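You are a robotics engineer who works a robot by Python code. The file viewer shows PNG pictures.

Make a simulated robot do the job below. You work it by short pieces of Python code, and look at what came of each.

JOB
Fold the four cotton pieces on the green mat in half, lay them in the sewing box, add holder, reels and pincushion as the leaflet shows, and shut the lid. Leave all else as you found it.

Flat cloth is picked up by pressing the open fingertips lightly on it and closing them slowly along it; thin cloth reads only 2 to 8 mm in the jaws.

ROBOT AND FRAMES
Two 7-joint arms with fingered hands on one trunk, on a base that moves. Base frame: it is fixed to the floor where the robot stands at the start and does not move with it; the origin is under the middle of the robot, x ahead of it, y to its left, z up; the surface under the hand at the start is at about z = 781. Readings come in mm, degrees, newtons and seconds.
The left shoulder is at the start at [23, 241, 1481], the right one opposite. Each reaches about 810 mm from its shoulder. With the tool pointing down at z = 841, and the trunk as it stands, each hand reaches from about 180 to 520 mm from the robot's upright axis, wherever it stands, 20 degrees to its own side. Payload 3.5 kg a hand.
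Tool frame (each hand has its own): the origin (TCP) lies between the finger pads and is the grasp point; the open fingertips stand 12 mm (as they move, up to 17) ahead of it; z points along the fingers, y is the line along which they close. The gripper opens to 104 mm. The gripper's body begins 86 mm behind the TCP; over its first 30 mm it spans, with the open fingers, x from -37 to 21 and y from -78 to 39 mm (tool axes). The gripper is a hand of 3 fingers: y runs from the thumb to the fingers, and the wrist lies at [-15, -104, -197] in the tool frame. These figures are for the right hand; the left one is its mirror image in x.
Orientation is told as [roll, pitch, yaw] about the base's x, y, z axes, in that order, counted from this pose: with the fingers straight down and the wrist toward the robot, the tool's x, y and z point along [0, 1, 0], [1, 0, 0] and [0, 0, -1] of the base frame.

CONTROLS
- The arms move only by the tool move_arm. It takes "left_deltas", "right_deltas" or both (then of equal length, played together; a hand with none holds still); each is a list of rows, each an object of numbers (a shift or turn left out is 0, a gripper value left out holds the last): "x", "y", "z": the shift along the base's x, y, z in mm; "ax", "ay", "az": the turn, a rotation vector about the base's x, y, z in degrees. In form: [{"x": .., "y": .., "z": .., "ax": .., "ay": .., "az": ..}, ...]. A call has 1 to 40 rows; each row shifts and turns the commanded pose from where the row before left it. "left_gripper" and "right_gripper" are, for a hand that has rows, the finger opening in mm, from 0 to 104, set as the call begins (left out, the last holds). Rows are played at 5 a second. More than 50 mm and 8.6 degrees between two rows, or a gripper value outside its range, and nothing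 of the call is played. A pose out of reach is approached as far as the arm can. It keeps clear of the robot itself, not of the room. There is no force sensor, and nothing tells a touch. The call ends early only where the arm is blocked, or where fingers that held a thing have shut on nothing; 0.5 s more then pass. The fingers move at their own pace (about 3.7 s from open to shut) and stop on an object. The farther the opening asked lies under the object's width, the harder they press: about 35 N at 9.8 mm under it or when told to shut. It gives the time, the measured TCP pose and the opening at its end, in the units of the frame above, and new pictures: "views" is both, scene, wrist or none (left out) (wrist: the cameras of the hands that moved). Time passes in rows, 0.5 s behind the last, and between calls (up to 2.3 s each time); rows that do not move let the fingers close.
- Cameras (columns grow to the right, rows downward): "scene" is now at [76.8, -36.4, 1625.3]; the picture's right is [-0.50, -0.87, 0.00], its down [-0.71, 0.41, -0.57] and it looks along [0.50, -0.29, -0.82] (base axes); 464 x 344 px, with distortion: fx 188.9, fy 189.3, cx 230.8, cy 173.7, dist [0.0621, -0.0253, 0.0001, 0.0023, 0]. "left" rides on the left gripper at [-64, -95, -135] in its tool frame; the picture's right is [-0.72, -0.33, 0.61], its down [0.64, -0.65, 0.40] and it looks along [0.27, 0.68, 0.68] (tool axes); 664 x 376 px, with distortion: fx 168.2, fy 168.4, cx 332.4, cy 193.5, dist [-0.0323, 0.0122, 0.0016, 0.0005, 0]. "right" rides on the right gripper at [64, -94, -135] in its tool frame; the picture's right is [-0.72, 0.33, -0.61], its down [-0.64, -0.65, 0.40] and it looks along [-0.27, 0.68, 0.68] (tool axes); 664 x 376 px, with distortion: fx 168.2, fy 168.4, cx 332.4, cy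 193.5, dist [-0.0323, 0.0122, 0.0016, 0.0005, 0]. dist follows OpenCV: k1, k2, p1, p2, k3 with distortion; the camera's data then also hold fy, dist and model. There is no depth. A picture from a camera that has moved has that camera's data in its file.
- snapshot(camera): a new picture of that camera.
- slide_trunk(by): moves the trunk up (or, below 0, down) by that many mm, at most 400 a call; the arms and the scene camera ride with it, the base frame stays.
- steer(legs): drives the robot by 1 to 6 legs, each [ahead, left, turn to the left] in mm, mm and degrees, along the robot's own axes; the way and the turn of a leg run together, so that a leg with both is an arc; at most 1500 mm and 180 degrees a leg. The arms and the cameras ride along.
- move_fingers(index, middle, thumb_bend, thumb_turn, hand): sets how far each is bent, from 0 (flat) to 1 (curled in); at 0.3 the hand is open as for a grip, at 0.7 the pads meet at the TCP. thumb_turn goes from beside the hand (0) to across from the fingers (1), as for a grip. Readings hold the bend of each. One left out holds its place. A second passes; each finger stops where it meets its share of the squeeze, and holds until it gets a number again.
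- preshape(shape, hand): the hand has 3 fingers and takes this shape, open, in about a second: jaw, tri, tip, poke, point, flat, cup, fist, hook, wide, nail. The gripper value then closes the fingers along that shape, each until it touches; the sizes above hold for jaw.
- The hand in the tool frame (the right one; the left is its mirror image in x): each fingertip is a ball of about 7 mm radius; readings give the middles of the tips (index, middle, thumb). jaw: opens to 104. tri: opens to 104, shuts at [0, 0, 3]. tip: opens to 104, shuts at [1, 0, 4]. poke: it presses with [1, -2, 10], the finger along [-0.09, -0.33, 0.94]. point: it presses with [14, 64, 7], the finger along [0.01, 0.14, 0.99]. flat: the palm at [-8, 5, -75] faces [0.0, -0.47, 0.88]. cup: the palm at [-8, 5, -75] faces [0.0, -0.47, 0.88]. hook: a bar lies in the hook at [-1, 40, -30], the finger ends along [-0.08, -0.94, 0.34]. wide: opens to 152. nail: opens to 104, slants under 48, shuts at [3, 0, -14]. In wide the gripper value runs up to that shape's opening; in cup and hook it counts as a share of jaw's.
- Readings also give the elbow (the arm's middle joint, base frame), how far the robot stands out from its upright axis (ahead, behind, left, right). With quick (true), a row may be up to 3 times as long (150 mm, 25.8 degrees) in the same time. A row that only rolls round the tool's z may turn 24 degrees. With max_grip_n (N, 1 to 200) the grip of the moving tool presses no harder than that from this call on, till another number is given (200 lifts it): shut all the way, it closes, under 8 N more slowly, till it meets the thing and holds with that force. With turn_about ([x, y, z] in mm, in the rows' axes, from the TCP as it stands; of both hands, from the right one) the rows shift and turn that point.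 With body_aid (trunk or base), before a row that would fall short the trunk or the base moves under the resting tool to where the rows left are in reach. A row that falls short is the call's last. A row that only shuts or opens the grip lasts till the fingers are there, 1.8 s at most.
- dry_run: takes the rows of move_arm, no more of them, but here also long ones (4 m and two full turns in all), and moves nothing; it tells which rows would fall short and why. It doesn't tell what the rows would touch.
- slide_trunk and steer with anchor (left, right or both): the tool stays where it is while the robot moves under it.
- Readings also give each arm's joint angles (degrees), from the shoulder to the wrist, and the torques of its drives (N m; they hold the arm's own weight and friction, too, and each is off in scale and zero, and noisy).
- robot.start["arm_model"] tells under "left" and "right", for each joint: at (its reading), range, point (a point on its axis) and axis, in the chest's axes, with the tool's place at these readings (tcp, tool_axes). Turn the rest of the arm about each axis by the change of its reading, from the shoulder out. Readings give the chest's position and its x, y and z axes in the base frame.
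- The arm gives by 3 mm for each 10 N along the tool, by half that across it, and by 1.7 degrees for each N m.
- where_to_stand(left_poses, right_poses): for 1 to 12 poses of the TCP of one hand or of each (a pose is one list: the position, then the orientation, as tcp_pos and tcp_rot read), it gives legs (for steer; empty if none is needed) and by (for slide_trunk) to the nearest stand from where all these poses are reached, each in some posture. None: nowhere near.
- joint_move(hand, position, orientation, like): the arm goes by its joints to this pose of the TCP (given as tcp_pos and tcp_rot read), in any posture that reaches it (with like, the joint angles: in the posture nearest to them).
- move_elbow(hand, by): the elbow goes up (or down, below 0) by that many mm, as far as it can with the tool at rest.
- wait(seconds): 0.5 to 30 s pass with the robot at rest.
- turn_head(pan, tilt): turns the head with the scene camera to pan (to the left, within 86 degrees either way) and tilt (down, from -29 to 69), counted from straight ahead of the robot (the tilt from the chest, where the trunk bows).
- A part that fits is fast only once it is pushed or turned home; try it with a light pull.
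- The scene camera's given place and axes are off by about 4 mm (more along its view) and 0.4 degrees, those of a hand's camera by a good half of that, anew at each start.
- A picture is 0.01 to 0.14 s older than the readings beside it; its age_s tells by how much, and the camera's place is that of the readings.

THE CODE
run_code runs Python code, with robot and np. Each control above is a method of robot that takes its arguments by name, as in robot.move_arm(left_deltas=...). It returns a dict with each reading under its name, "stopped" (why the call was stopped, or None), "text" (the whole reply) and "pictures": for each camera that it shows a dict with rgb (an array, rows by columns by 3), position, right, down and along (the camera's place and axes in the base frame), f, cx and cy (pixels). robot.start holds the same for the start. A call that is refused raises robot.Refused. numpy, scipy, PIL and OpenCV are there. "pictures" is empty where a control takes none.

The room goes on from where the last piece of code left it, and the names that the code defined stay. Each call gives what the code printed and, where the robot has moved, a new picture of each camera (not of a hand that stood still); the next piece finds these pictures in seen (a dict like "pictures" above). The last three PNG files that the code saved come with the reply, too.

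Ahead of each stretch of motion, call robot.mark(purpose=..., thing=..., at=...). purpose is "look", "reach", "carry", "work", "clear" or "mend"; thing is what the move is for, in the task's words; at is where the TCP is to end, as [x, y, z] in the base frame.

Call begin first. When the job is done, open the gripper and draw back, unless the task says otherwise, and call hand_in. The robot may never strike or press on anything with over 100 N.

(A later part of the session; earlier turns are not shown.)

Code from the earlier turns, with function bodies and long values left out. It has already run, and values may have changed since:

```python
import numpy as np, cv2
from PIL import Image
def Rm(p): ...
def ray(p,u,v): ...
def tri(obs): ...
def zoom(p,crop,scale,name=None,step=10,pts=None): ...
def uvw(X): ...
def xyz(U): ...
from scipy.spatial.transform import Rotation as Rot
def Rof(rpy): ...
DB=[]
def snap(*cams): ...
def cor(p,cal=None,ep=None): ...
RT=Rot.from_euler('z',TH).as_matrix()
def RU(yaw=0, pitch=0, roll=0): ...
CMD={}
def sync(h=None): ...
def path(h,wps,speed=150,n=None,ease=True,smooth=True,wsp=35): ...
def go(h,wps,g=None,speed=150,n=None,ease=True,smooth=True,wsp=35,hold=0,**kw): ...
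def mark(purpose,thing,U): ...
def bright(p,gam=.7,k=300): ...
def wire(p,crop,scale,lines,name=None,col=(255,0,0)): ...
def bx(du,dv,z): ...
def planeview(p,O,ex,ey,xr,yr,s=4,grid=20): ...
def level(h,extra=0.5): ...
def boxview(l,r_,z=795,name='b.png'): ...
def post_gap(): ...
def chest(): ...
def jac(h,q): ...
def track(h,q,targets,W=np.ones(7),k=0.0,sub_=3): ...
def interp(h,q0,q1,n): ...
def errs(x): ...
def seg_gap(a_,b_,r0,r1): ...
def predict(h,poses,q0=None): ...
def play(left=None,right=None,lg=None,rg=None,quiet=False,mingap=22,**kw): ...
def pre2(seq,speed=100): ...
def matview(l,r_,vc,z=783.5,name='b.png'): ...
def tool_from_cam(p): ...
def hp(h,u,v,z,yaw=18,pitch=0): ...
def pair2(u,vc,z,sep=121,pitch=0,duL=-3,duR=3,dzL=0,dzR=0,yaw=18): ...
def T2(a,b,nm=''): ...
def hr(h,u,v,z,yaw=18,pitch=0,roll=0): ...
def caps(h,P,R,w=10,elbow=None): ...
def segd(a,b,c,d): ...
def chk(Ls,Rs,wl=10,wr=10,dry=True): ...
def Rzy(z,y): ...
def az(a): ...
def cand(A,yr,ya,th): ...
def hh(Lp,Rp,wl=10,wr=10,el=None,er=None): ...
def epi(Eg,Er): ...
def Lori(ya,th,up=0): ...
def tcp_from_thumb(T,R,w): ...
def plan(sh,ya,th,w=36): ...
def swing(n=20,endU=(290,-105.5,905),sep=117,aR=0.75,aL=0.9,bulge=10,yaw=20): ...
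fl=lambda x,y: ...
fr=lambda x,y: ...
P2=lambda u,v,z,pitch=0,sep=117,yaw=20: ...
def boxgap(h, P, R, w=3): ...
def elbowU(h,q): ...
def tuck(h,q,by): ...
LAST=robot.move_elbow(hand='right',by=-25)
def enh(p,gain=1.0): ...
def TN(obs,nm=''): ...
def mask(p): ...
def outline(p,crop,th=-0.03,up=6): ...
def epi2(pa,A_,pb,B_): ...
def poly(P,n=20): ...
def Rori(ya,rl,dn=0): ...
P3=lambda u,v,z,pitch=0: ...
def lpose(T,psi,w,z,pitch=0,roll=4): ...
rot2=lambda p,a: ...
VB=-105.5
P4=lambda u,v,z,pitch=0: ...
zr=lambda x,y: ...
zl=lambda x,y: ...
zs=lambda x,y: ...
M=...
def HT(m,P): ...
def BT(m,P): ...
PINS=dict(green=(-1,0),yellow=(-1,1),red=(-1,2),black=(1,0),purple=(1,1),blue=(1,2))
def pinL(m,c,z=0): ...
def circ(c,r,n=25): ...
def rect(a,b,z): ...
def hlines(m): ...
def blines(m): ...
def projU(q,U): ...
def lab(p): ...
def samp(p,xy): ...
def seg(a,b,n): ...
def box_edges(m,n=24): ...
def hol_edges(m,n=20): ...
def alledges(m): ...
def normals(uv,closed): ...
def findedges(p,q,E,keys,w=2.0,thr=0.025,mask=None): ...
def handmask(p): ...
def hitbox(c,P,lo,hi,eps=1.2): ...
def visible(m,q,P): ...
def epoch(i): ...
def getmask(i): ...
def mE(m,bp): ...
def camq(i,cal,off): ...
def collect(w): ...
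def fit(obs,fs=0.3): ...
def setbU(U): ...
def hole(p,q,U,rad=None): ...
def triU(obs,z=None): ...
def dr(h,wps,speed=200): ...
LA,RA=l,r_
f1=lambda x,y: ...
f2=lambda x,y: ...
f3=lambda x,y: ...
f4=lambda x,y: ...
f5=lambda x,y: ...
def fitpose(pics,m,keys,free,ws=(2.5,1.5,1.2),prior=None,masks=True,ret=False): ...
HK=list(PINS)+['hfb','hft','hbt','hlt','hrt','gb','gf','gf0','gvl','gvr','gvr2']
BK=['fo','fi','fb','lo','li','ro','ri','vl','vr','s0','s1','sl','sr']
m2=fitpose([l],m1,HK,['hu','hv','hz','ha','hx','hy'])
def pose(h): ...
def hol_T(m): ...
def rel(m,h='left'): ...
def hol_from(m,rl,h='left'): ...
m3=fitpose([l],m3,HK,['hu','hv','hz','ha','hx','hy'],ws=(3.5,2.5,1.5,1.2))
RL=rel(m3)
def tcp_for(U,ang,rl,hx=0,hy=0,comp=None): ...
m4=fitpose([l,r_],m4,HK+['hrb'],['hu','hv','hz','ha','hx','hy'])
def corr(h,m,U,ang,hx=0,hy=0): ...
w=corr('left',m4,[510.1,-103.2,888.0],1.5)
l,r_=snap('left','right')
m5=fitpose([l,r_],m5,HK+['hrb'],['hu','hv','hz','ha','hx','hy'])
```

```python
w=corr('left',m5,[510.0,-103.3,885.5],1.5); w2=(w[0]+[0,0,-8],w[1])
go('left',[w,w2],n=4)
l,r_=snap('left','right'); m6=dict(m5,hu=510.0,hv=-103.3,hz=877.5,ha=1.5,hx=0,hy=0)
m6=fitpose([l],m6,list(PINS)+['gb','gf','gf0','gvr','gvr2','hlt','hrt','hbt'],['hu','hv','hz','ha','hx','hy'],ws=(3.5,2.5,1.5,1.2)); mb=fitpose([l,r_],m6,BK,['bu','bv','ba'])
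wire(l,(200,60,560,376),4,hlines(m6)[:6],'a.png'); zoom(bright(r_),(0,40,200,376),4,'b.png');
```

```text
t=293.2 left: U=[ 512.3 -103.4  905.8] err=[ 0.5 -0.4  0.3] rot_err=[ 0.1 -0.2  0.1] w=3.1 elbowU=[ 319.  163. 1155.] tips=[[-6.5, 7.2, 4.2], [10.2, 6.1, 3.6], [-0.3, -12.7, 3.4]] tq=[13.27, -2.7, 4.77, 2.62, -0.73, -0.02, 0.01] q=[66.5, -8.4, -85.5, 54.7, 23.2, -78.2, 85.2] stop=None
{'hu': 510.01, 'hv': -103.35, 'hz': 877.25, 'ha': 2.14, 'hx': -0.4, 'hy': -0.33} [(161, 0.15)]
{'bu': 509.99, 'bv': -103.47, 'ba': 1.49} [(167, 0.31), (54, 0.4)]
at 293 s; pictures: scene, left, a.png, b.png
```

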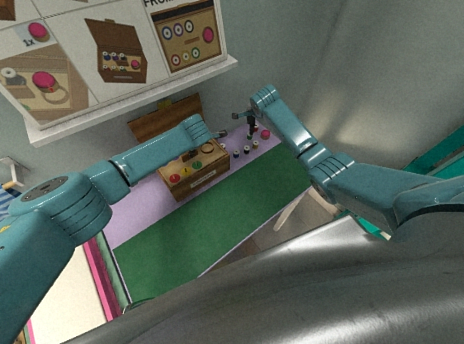

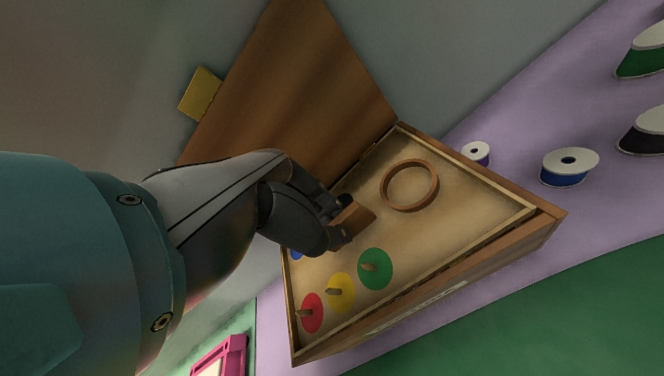

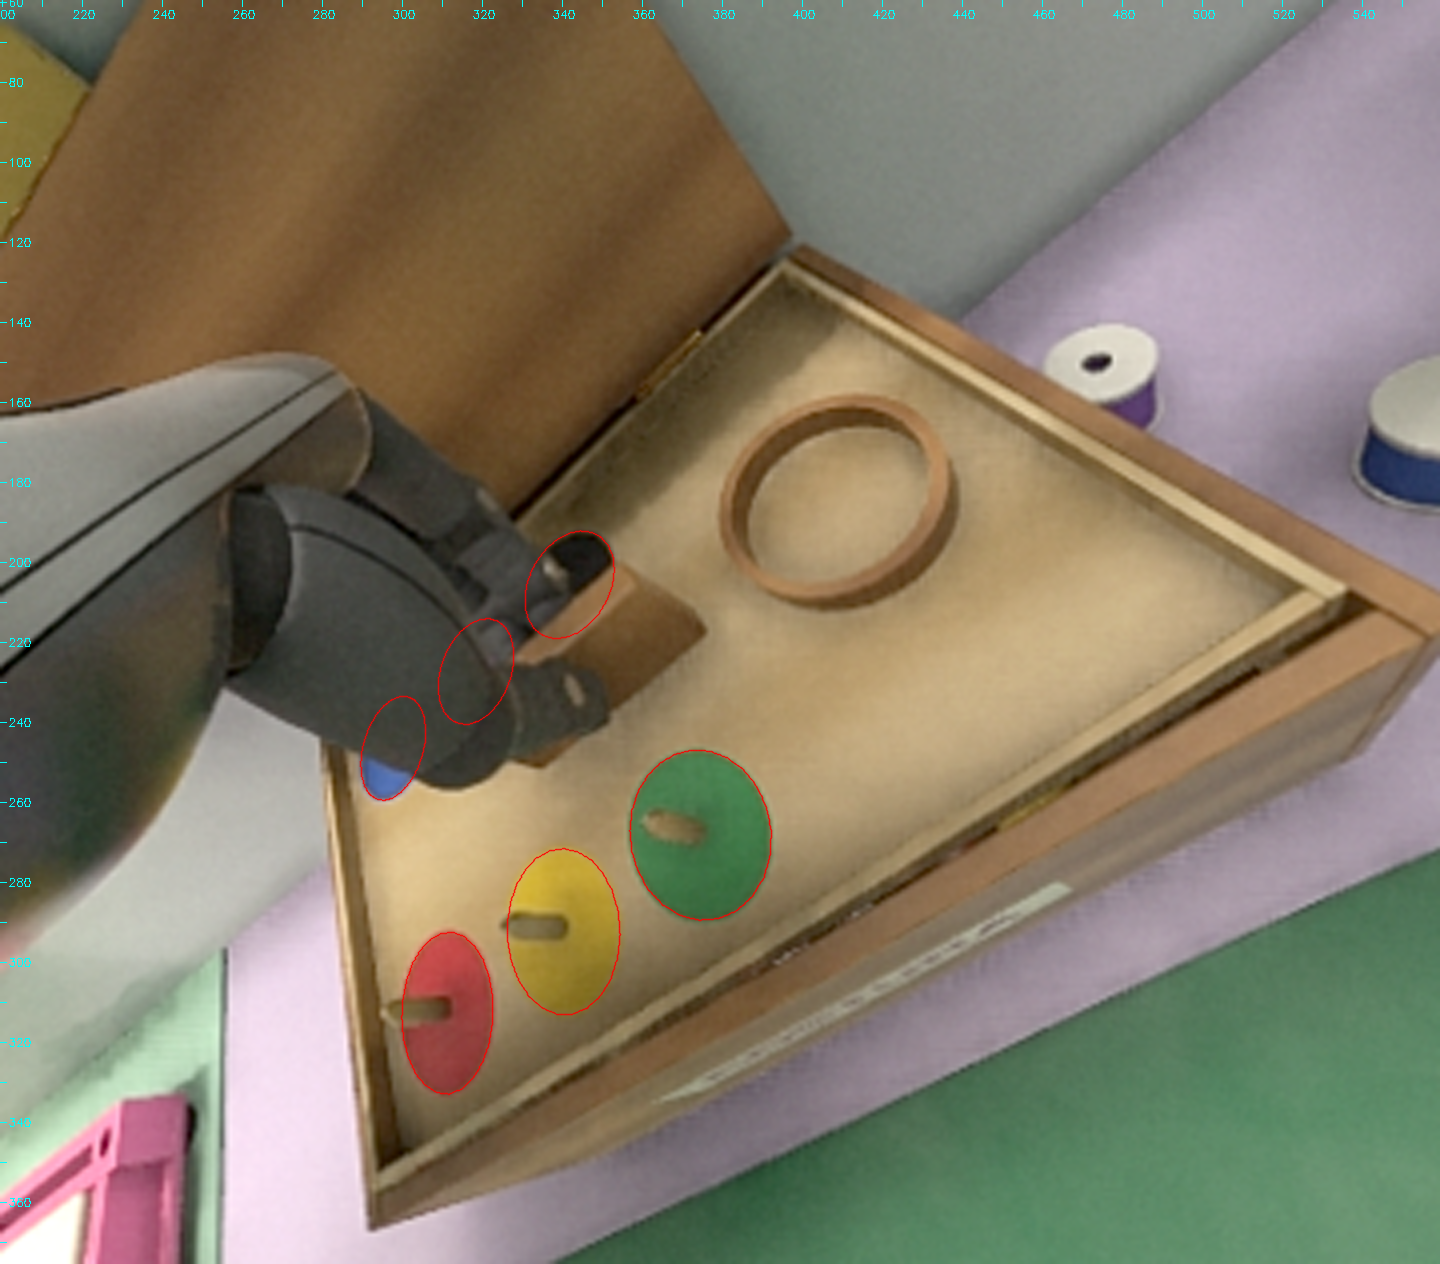

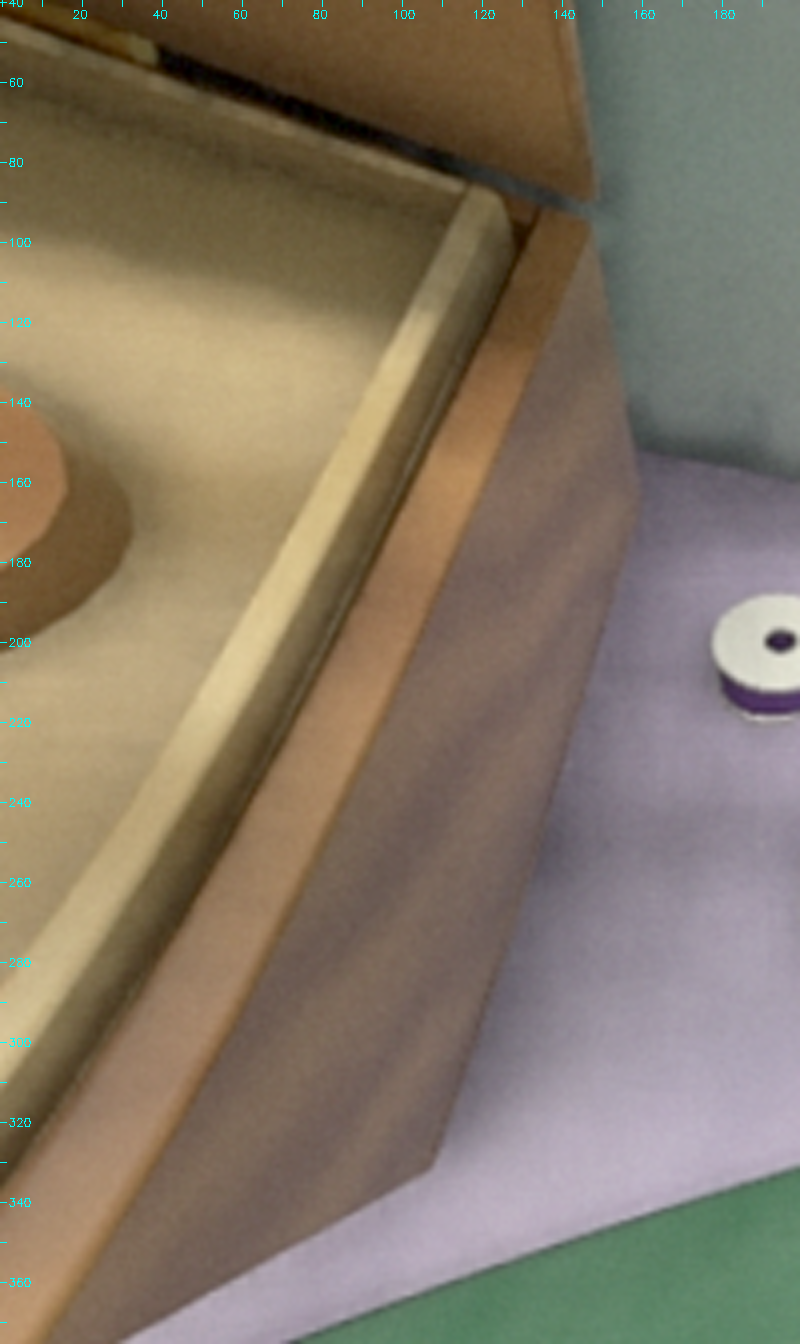

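```python
q=cor(LA)
for z in (838,840,842,844,846):
    ln=BT(M,[[uu,-(M['bV']-M['bt']),z] for uu in (-40,-20,0)]); print(z,projU(q,ln).round(1).tolist())
lines=[BT(M,[[-70,-(M['bV']-M['bt']),z],[70,-(M['bV']-M['bt']),z]]) for z in (838,842,846)]
a=wire(LA,(480,80,664,150),8,lines); b=zoom(bright(LA),(480,80,664,150),8); Image.fromarray(np.vstack([a,b])).save('a.png')
```

```text
838 [[635.6, 117.3], [592.6, 111.2], [560.5, 105.6]]
840 [[637.6, 115.3], [593.8, 109.4], [561.2, 104.0]]
842 [[639.7, 113.2], [595.0, 107.6], [562.0, 102.3]]
844 [[641.9, 111.1], [596.3, 105.7], [562.8, 100.6]]
846 [[644.2, 109.0], [597.6, 103.8], [563.5, 98.9]]
at 293 s; pictures: a.png
```

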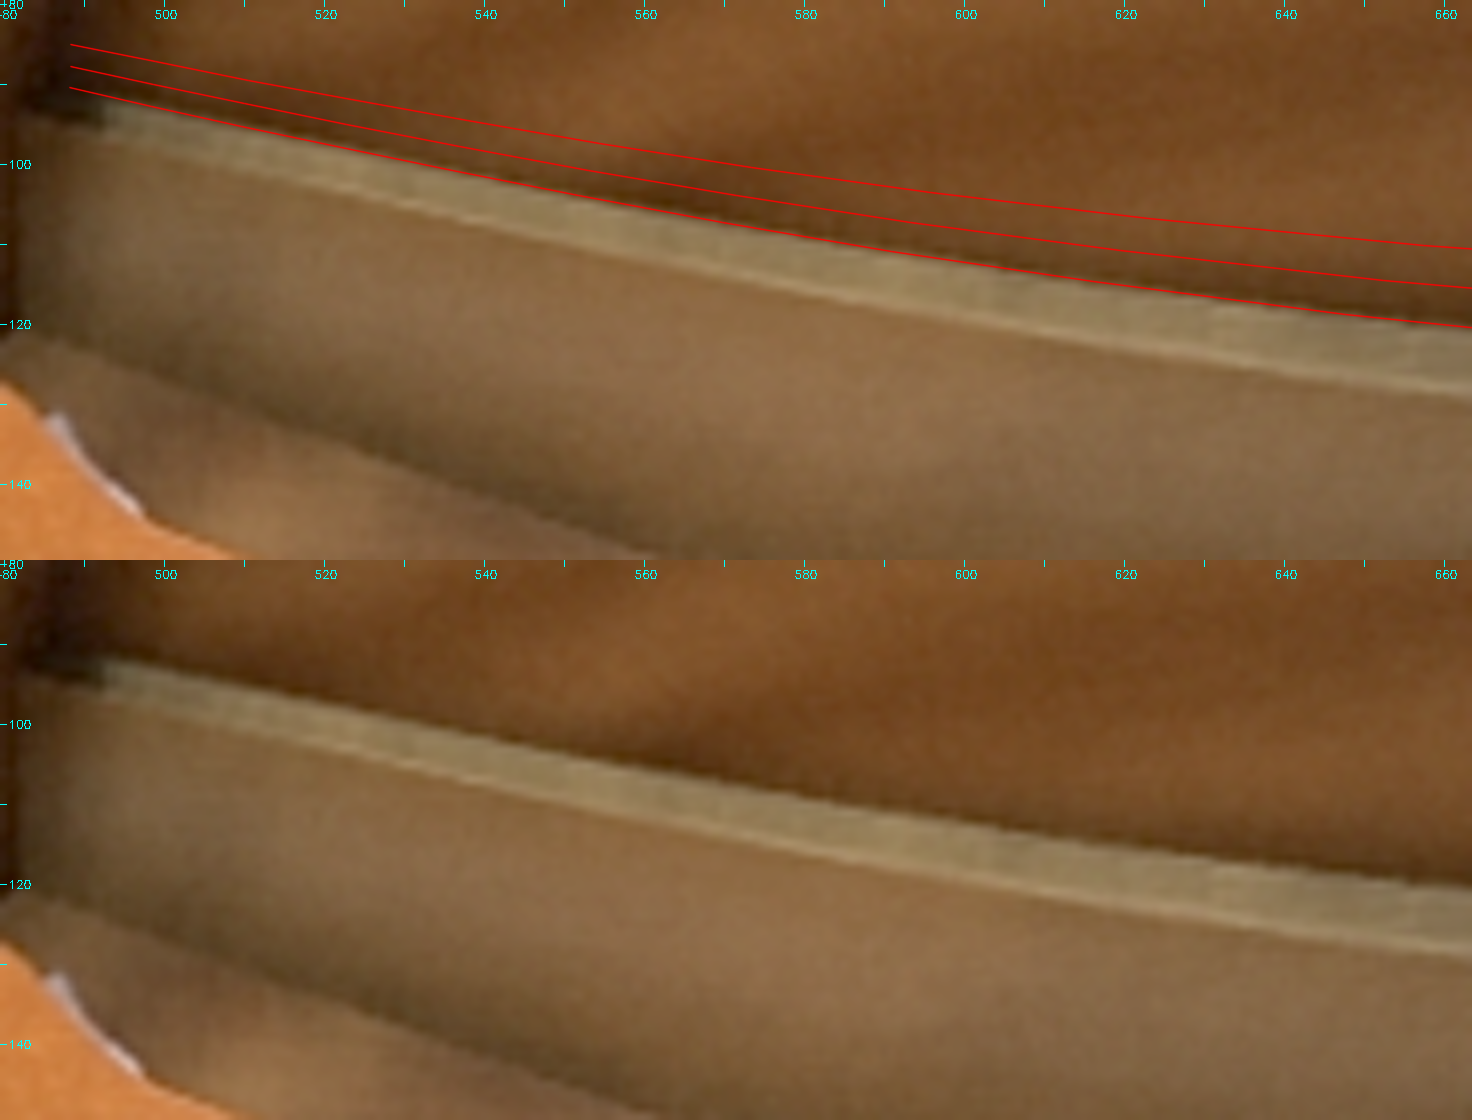

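```python
M['lz']=838.
w=corr('left',dict(m6,ha=1.9),[510.1,-103.3,837.6],1.5)
go('left',[w],speed=55)
l,r_=snap('left','right'); m7=dict(m6,hu=510.1,hv=-103.3,hz=838,ha=1.5,hx=0,hy=0)
HK2=list(PINS)+['gb','gf','gf0','gvr','gvr2']
m7=fitpose([l],m7,HK2,['hu','hv','hz','ha','hx','hy'],ws=(3.5,2.5,1.5,1.2)); mb=fitpose([l,r_],m7,BK,['bu','bv','ba'])
wire(l,(200,60,560,376),4,hlines(m7)[:6],'a.png'); zoom(bright(r_),(0,40,200,376),4,'b.png');
```

```text
t=294.7 left: U=[ 512.4 -102.5  868.3] err=[0.3 0.7 2.4] rot_err=[-0.  -0.1  0.2] w=2.9 elbowU=[ 303.  150. 1143.] tips=[[-7.9, 5.6, 3.9], [10.9, 5.8, 4.3], [-0.5, -12.8, 3.0]] tq=[11.22, -4.07, 3.24, 2.31, -0.23, 0.36, 0.09] q=[63.2, -11.5, -86.4, 45.8, 21.1, -71.8, 84.5] stop=None
{'hu': 509.59, 'hv': -102.41, 'hz': 840.05, 'ha': 2.08, 'hx': -0.01, 'hy': -0.17} [(115, 0.19)]
{'bu': 509.92, 'bv': -102.1, 'ba': 1.89} [(189, 0.37), (49, 0.45)]
at 295 s; pictures: scene, left, a.png, b.png
```

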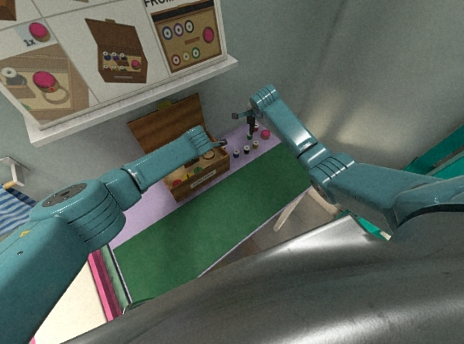

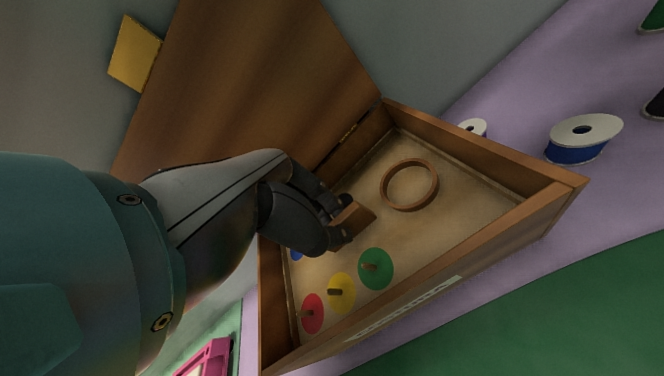

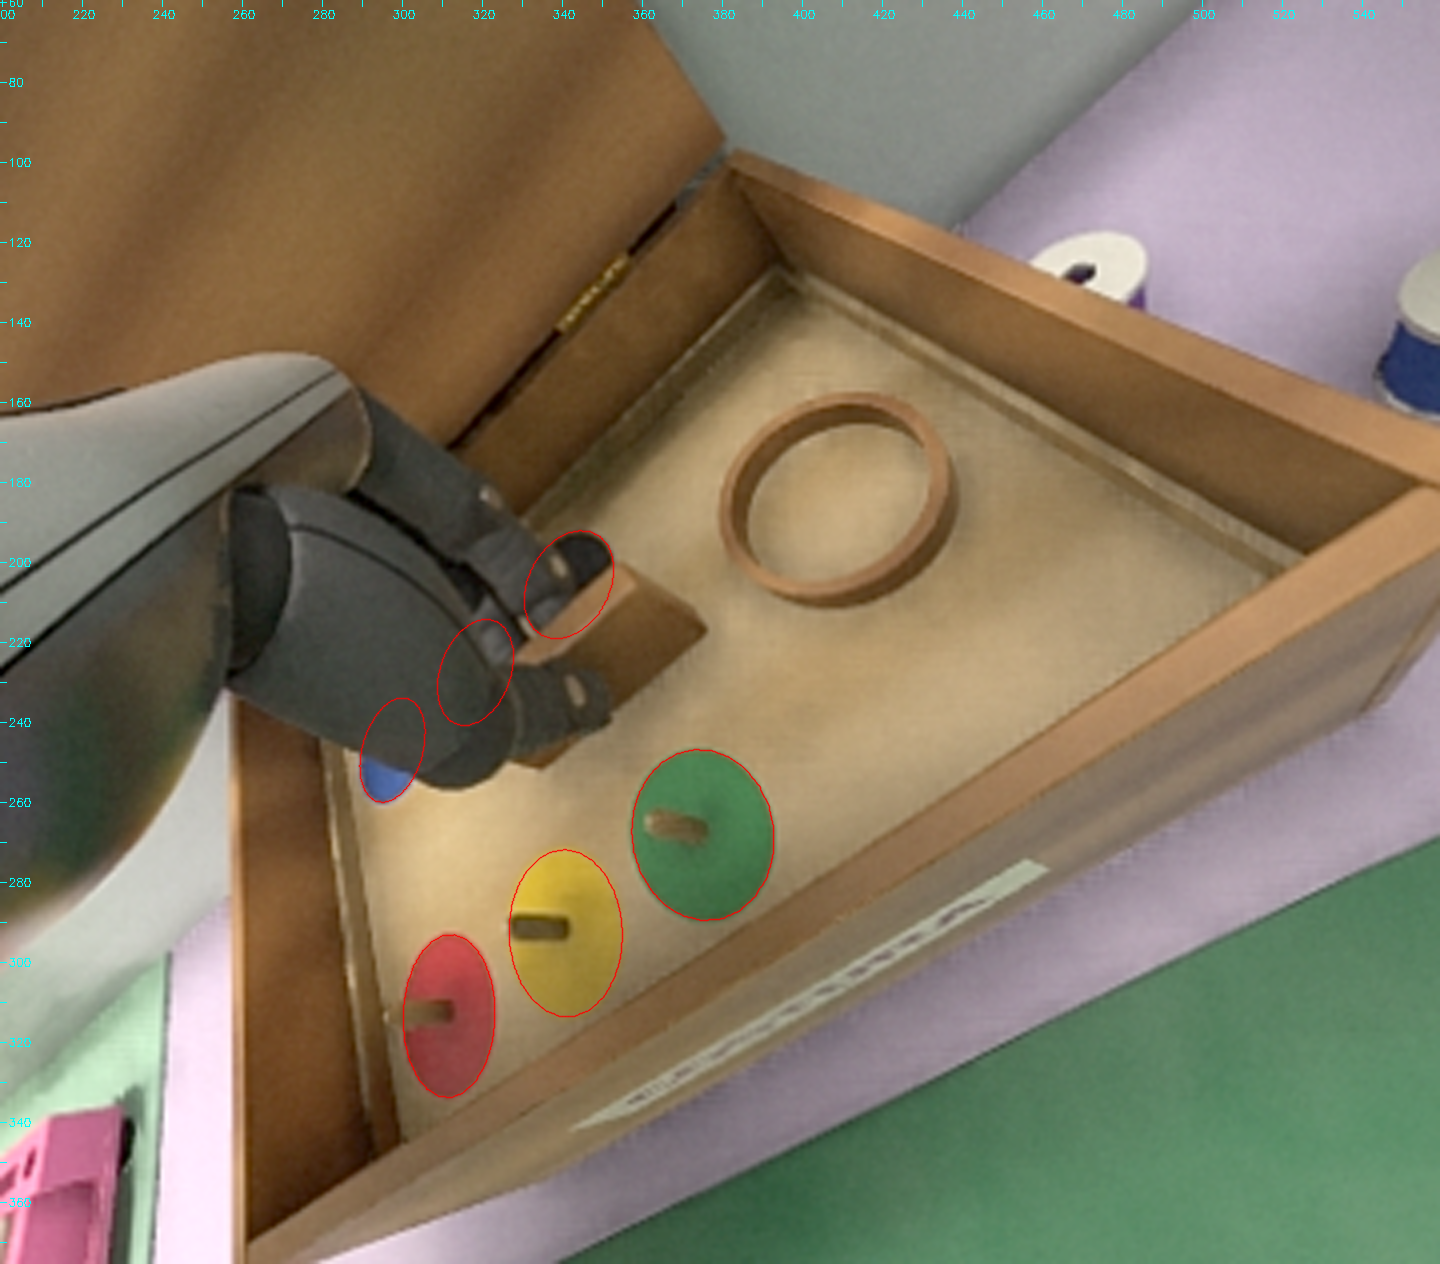

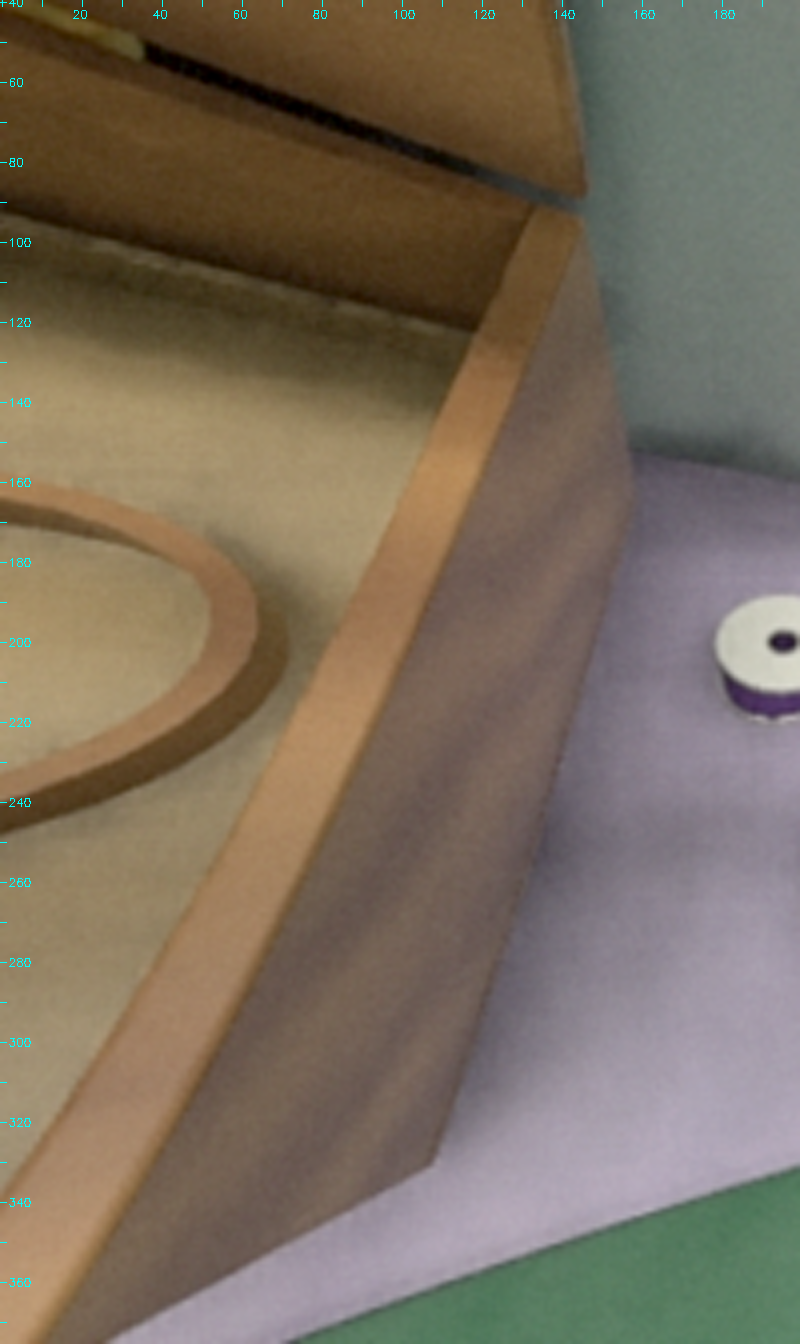

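```python
mark('clear','holder',[420,150,930])
P,R=CMD['left']; U=uvw(P)
play(left=path('left',[(U+[0,0,2.5],None)],n=1)*1+path('left',[(U+[0,0,2.5],None)],n=1)*2,lg=26); sync('left')
w=[([511,-101,908],None),([490,-20,922],RU(-6)),([420,150,930],RU(-20))]
print(dr('left',w))
go('left',w,speed=170)
l,r_,s=snap('left','right','scene')
m8=fitpose([l,r_,s],m7,HK2,['hu','hv','hz','ha']); m8=fitpose([l,r_,s],m8,BK,['bu','bv','ba'])
zoom(bright(l),(300,0,664,250),4,'a.png');
```

```text
t=295.8 left: U=[ 512.2 -103.3  868.6] err=[ 0.1 -0.2  0.2] rot_err=[-0.  -0.   0.1] w=22.9 elbowU=[ 303.  150. 1143.] tips=[[-7.1, 18.7, 3.5], [11.4, 19.6, 3.5], [-0.3, -22.0, 2.8]] tq=[12.07, -3.32, 3.38, 2.01, -0.59, 0.03, 0.05] q=[63.2, -11.5, -86.3, 46.0, 21.2, -71.8, 84.5] stop=None
(['every row is in reach'], '', array([ 298.,  473., 1176.]), array([ 60.,  53., -87., 127.,  22., -72.,  77.]))
t=298.5 left: U=[420.3 150.2 930.8] err=[0.3 0.2 0.8] rot_err=[ 0.  -0.4 -0.4] w=25.7 elbowU=[ 298.  474. 1177.] tips=[[-6.2, 19.2, 3.9], [11.4, 19.4, 4.4], [0.0, -20.6, 2.4]] tq=[8.22, 2.04, 5.34, 2.26, -0.47, 0.23, 0.01] q=[60.0, 53.6, -87.5, 127.5, 22.1, -71.6, 77.1] stop=None
{'hu': 510.6, 'hv': -102.44, 'hz': 838.01, 'ha': 2.37} [(119, 0.1), (111, 0.1)]
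{'bu': 509.94, 'bv': -102.18, 'ba': 1.87} [(175, 0.2), (53, 0.38), (121, 0.2)]
at 299 s; pictures: scene, left, a.png
```

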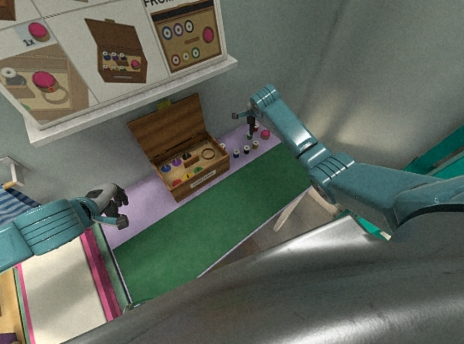

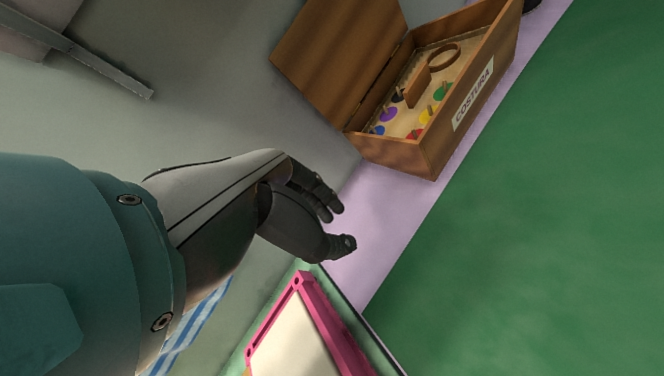

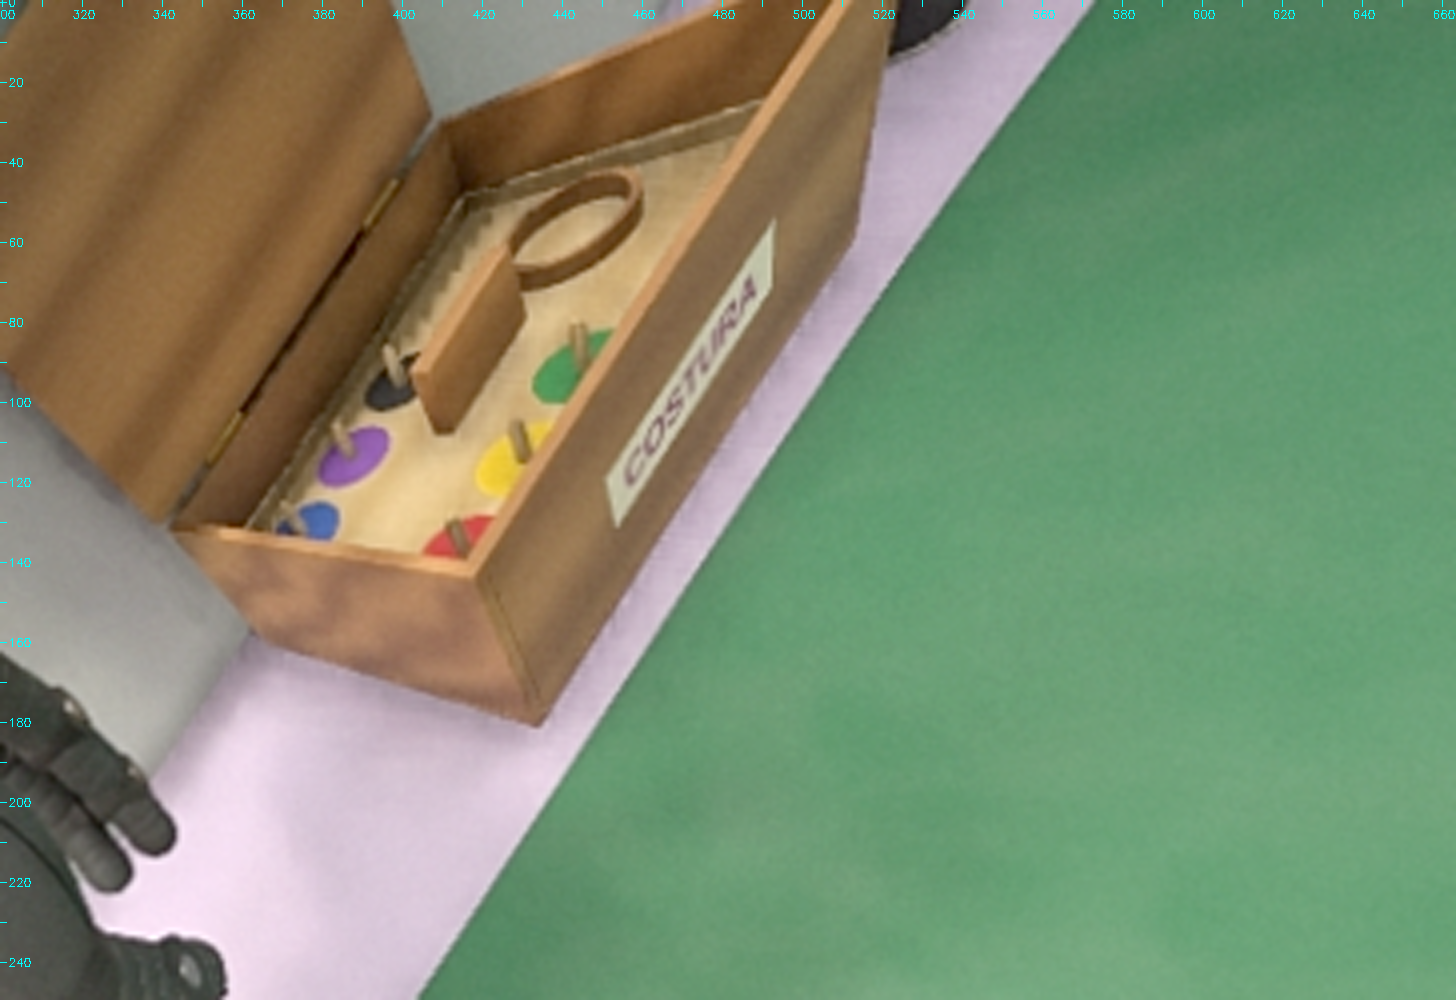

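```python
M.update(m8); M['hx']=0;M['hy']=0
a=zoom(bright(DB[196]),(310,40,460,170),6); b=zoom(bright(DB[197]),(295,140,445,270),6); Image.fromarray(np.hstack([a,b])).save('a.png')
```

```text
at 299 s; pictures: a.png
```

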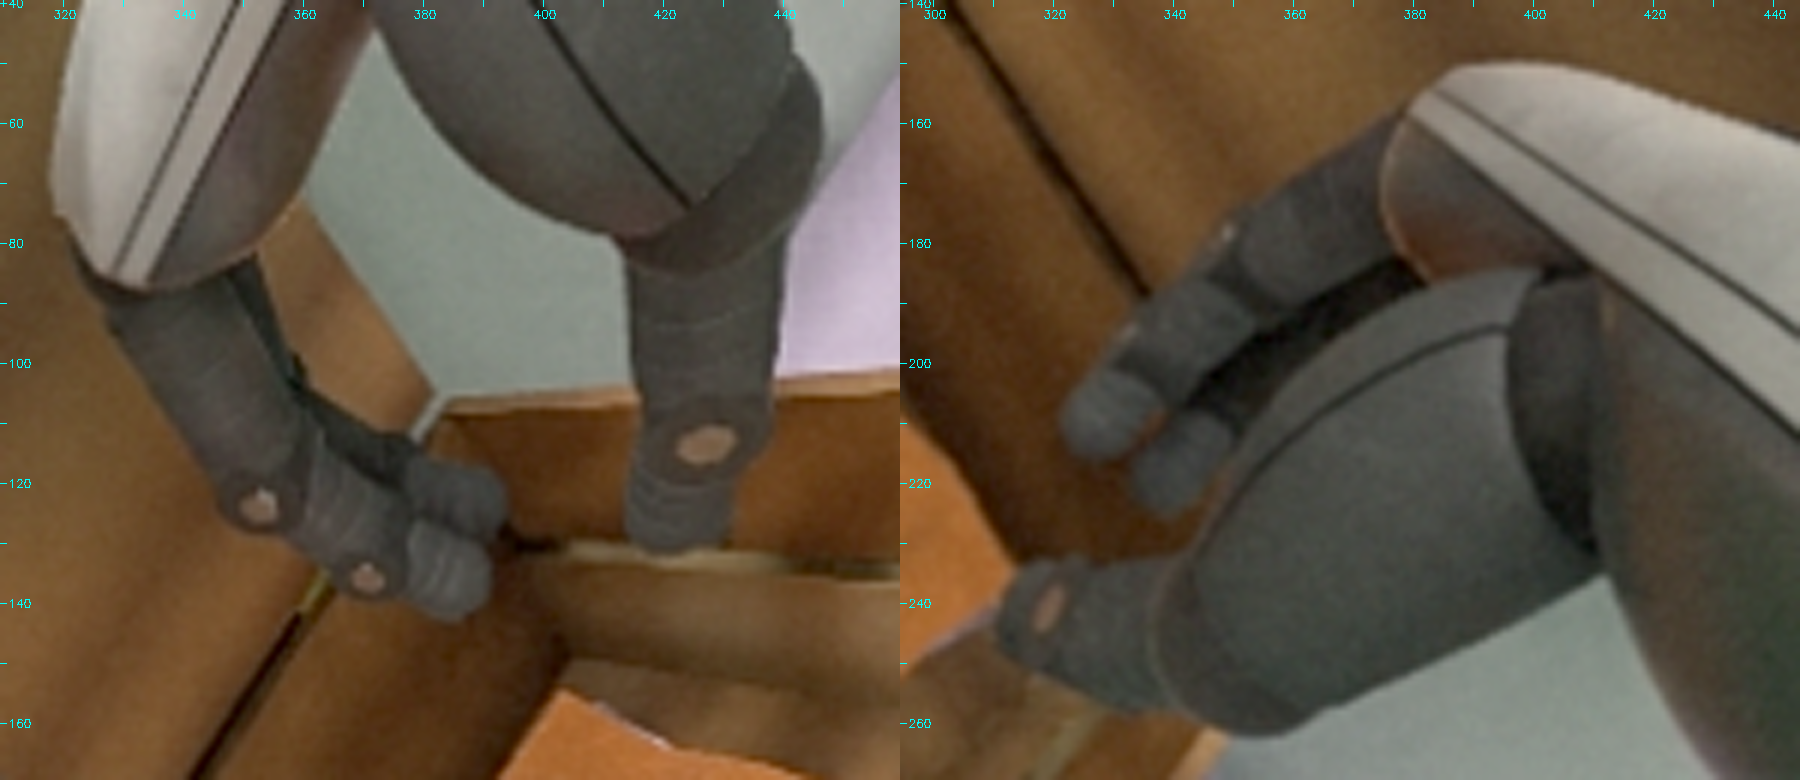

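```python
p=DB[197]; Rc=Rm(p); 
# tool pose at that picture from the nominal camera mount
Mt=np.array([[-0.72,0.33,-0.61],[-0.64,-0.65,0.40],[-0.27,0.68,0.68]])
Pn,Rn=xyz([508.3,-165.9,915.4]),P2(505,VB,915,2,sep=120,yaw=21.5)[1][1]
L,Rr=cor(DB[196]),cor(DB[197]); g1=lambda x,y:(L,x/6+309.5,y/6+39.5); g2=lambda x,y:(Rr,(x-900)/6+294.5,y/6+139.5)
for nm,ob in (('thumb IP pin',[g1(706,445),g2(1049,608)]),('DIP pin',[g1(368,577),g2(1128,338)]),('PIP pin',[g1(259,506),g2(1222,237)]),('index tip',[g1(450,583),g2(1103,418)]),('middle tip',[g1(470,503),g2(1172,478)]),('thumb MCP line end',[g1(690,204),g2(1195,562)])):
    X,e=tri(ob); print(nm,(Rn.T@(X-Pn)).round(1),e)
def sil(q,x,y,xt):
    d=ray(q,x,y); d=d[1] if isinstance(d,tuple) else d
    o=Rn.T@(q['position']-Pn); d=Rn.T@d; t=(xt-o[0])/d[0]; return (o+t*d).round(1)
print('thumb outline',[sil(L,*g1(x,y)[1:],2) for x,y in ((727,545),(738,490),(773,445),(785,250),(822,120))])
print('thumb inner',[sil(L,*g1(x,y)[1:],2) for x,y in ((628,520),(636,410),(625,250))])
print('finger outline',[sil(L,*g1(x,y)[1:],6) for x,y in ((450,620),(385,600),(335,585),(235,520),(110,330),(52,200))])
print('finger inner',[sil(L,*g1(x,y)[1:],6) for x,y in ((490,570),(410,520),(305,410),(230,280))])
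```

```text
thumb IP pin [  8.4 -28.4 -16.6] [array([0., 0.]), array([0., 0.])]
DIP pin [12.4 28.7 -9.1] [array([0.2, 0.1]), array([ 0.2, -0.1])]
PIP pin [ 15.8  35.6 -34.5] [array([0.1, 0. ]), array([ 0.1, -0. ])]
index tip [ 4.8 20.9  4.1] [array([-0.4, -0.2]), array([-0.4,  0.2])]
middle tip [-13.1  20.2   3. ] [array([-0.1, -0.1]), array([-0.1,  0.1])]
thumb MCP line end [ 13.4 -35.8 -55.3] [array([-0., -0.]), array([0., 0.])]
thumb outline [array([  2. , -24.6,  11.3]), array([  2. , -28.5,  -0.3]), array([  2. , -34.4,  -7.6]), array([  2. , -40.7, -37.6]), array([  2. , -46.3, -51.2])]
thumb inner [array([  2. , -11.9,   1.1]), array([  2. , -19. , -20.4]), array([  2. , -24.5, -45.3])]
finger outline [array([ 6. , 24.3, 13.4]), array([ 6. , 34.1,  4.4]), array([ 6. , 41.7, -2.5]), array([  6. ,  51.2, -24.8]), array([  6. ,  46.1, -67.8]), array([  6. ,  39.5, -88. ])]
finger inner [array([ 6. , 11.5,  2. ]), array([  6. ,  19.7, -14.1]), array([  6. ,  24.8, -42.1]), array([  6. ,  22.9, -66.4])]
at 299 s; pictures: none, as the robot has not moved
```

```python
iN=len(DB)-3; print([(i,DB[i]['cam']) for i in range(199,len(DB))])
zoom(bright(DB[iN]),(250,0,420,140),7,'a.png'); zoom(bright(DB[iN+2]),(115,80,215,150),12,'b.png')
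pp=[i for i in range(199,len(DB)) if DB[i]['cam']=='left']; zoom(bright(DB[pp[-2]]),(60,0,400,200),4.5,'c.png'); print(pp)
```

```text
[(199, 'left'), (200, 'right'), (201, 'left'), (202, 'left'), (203, 'left'), (204, 'left'), (205, 'right'), (206, 'left'), (207, 'right'), (208, 'left'), (209, 'right'), (210, 'left'), (211, 'right'), (212, 'left'), (213, 'right'), (214, 'scene')]
[199, 201, 202, 203, 204, 206, 208, 210, 212]
at 299 s; pictures: a.png, b.png, c.png
```

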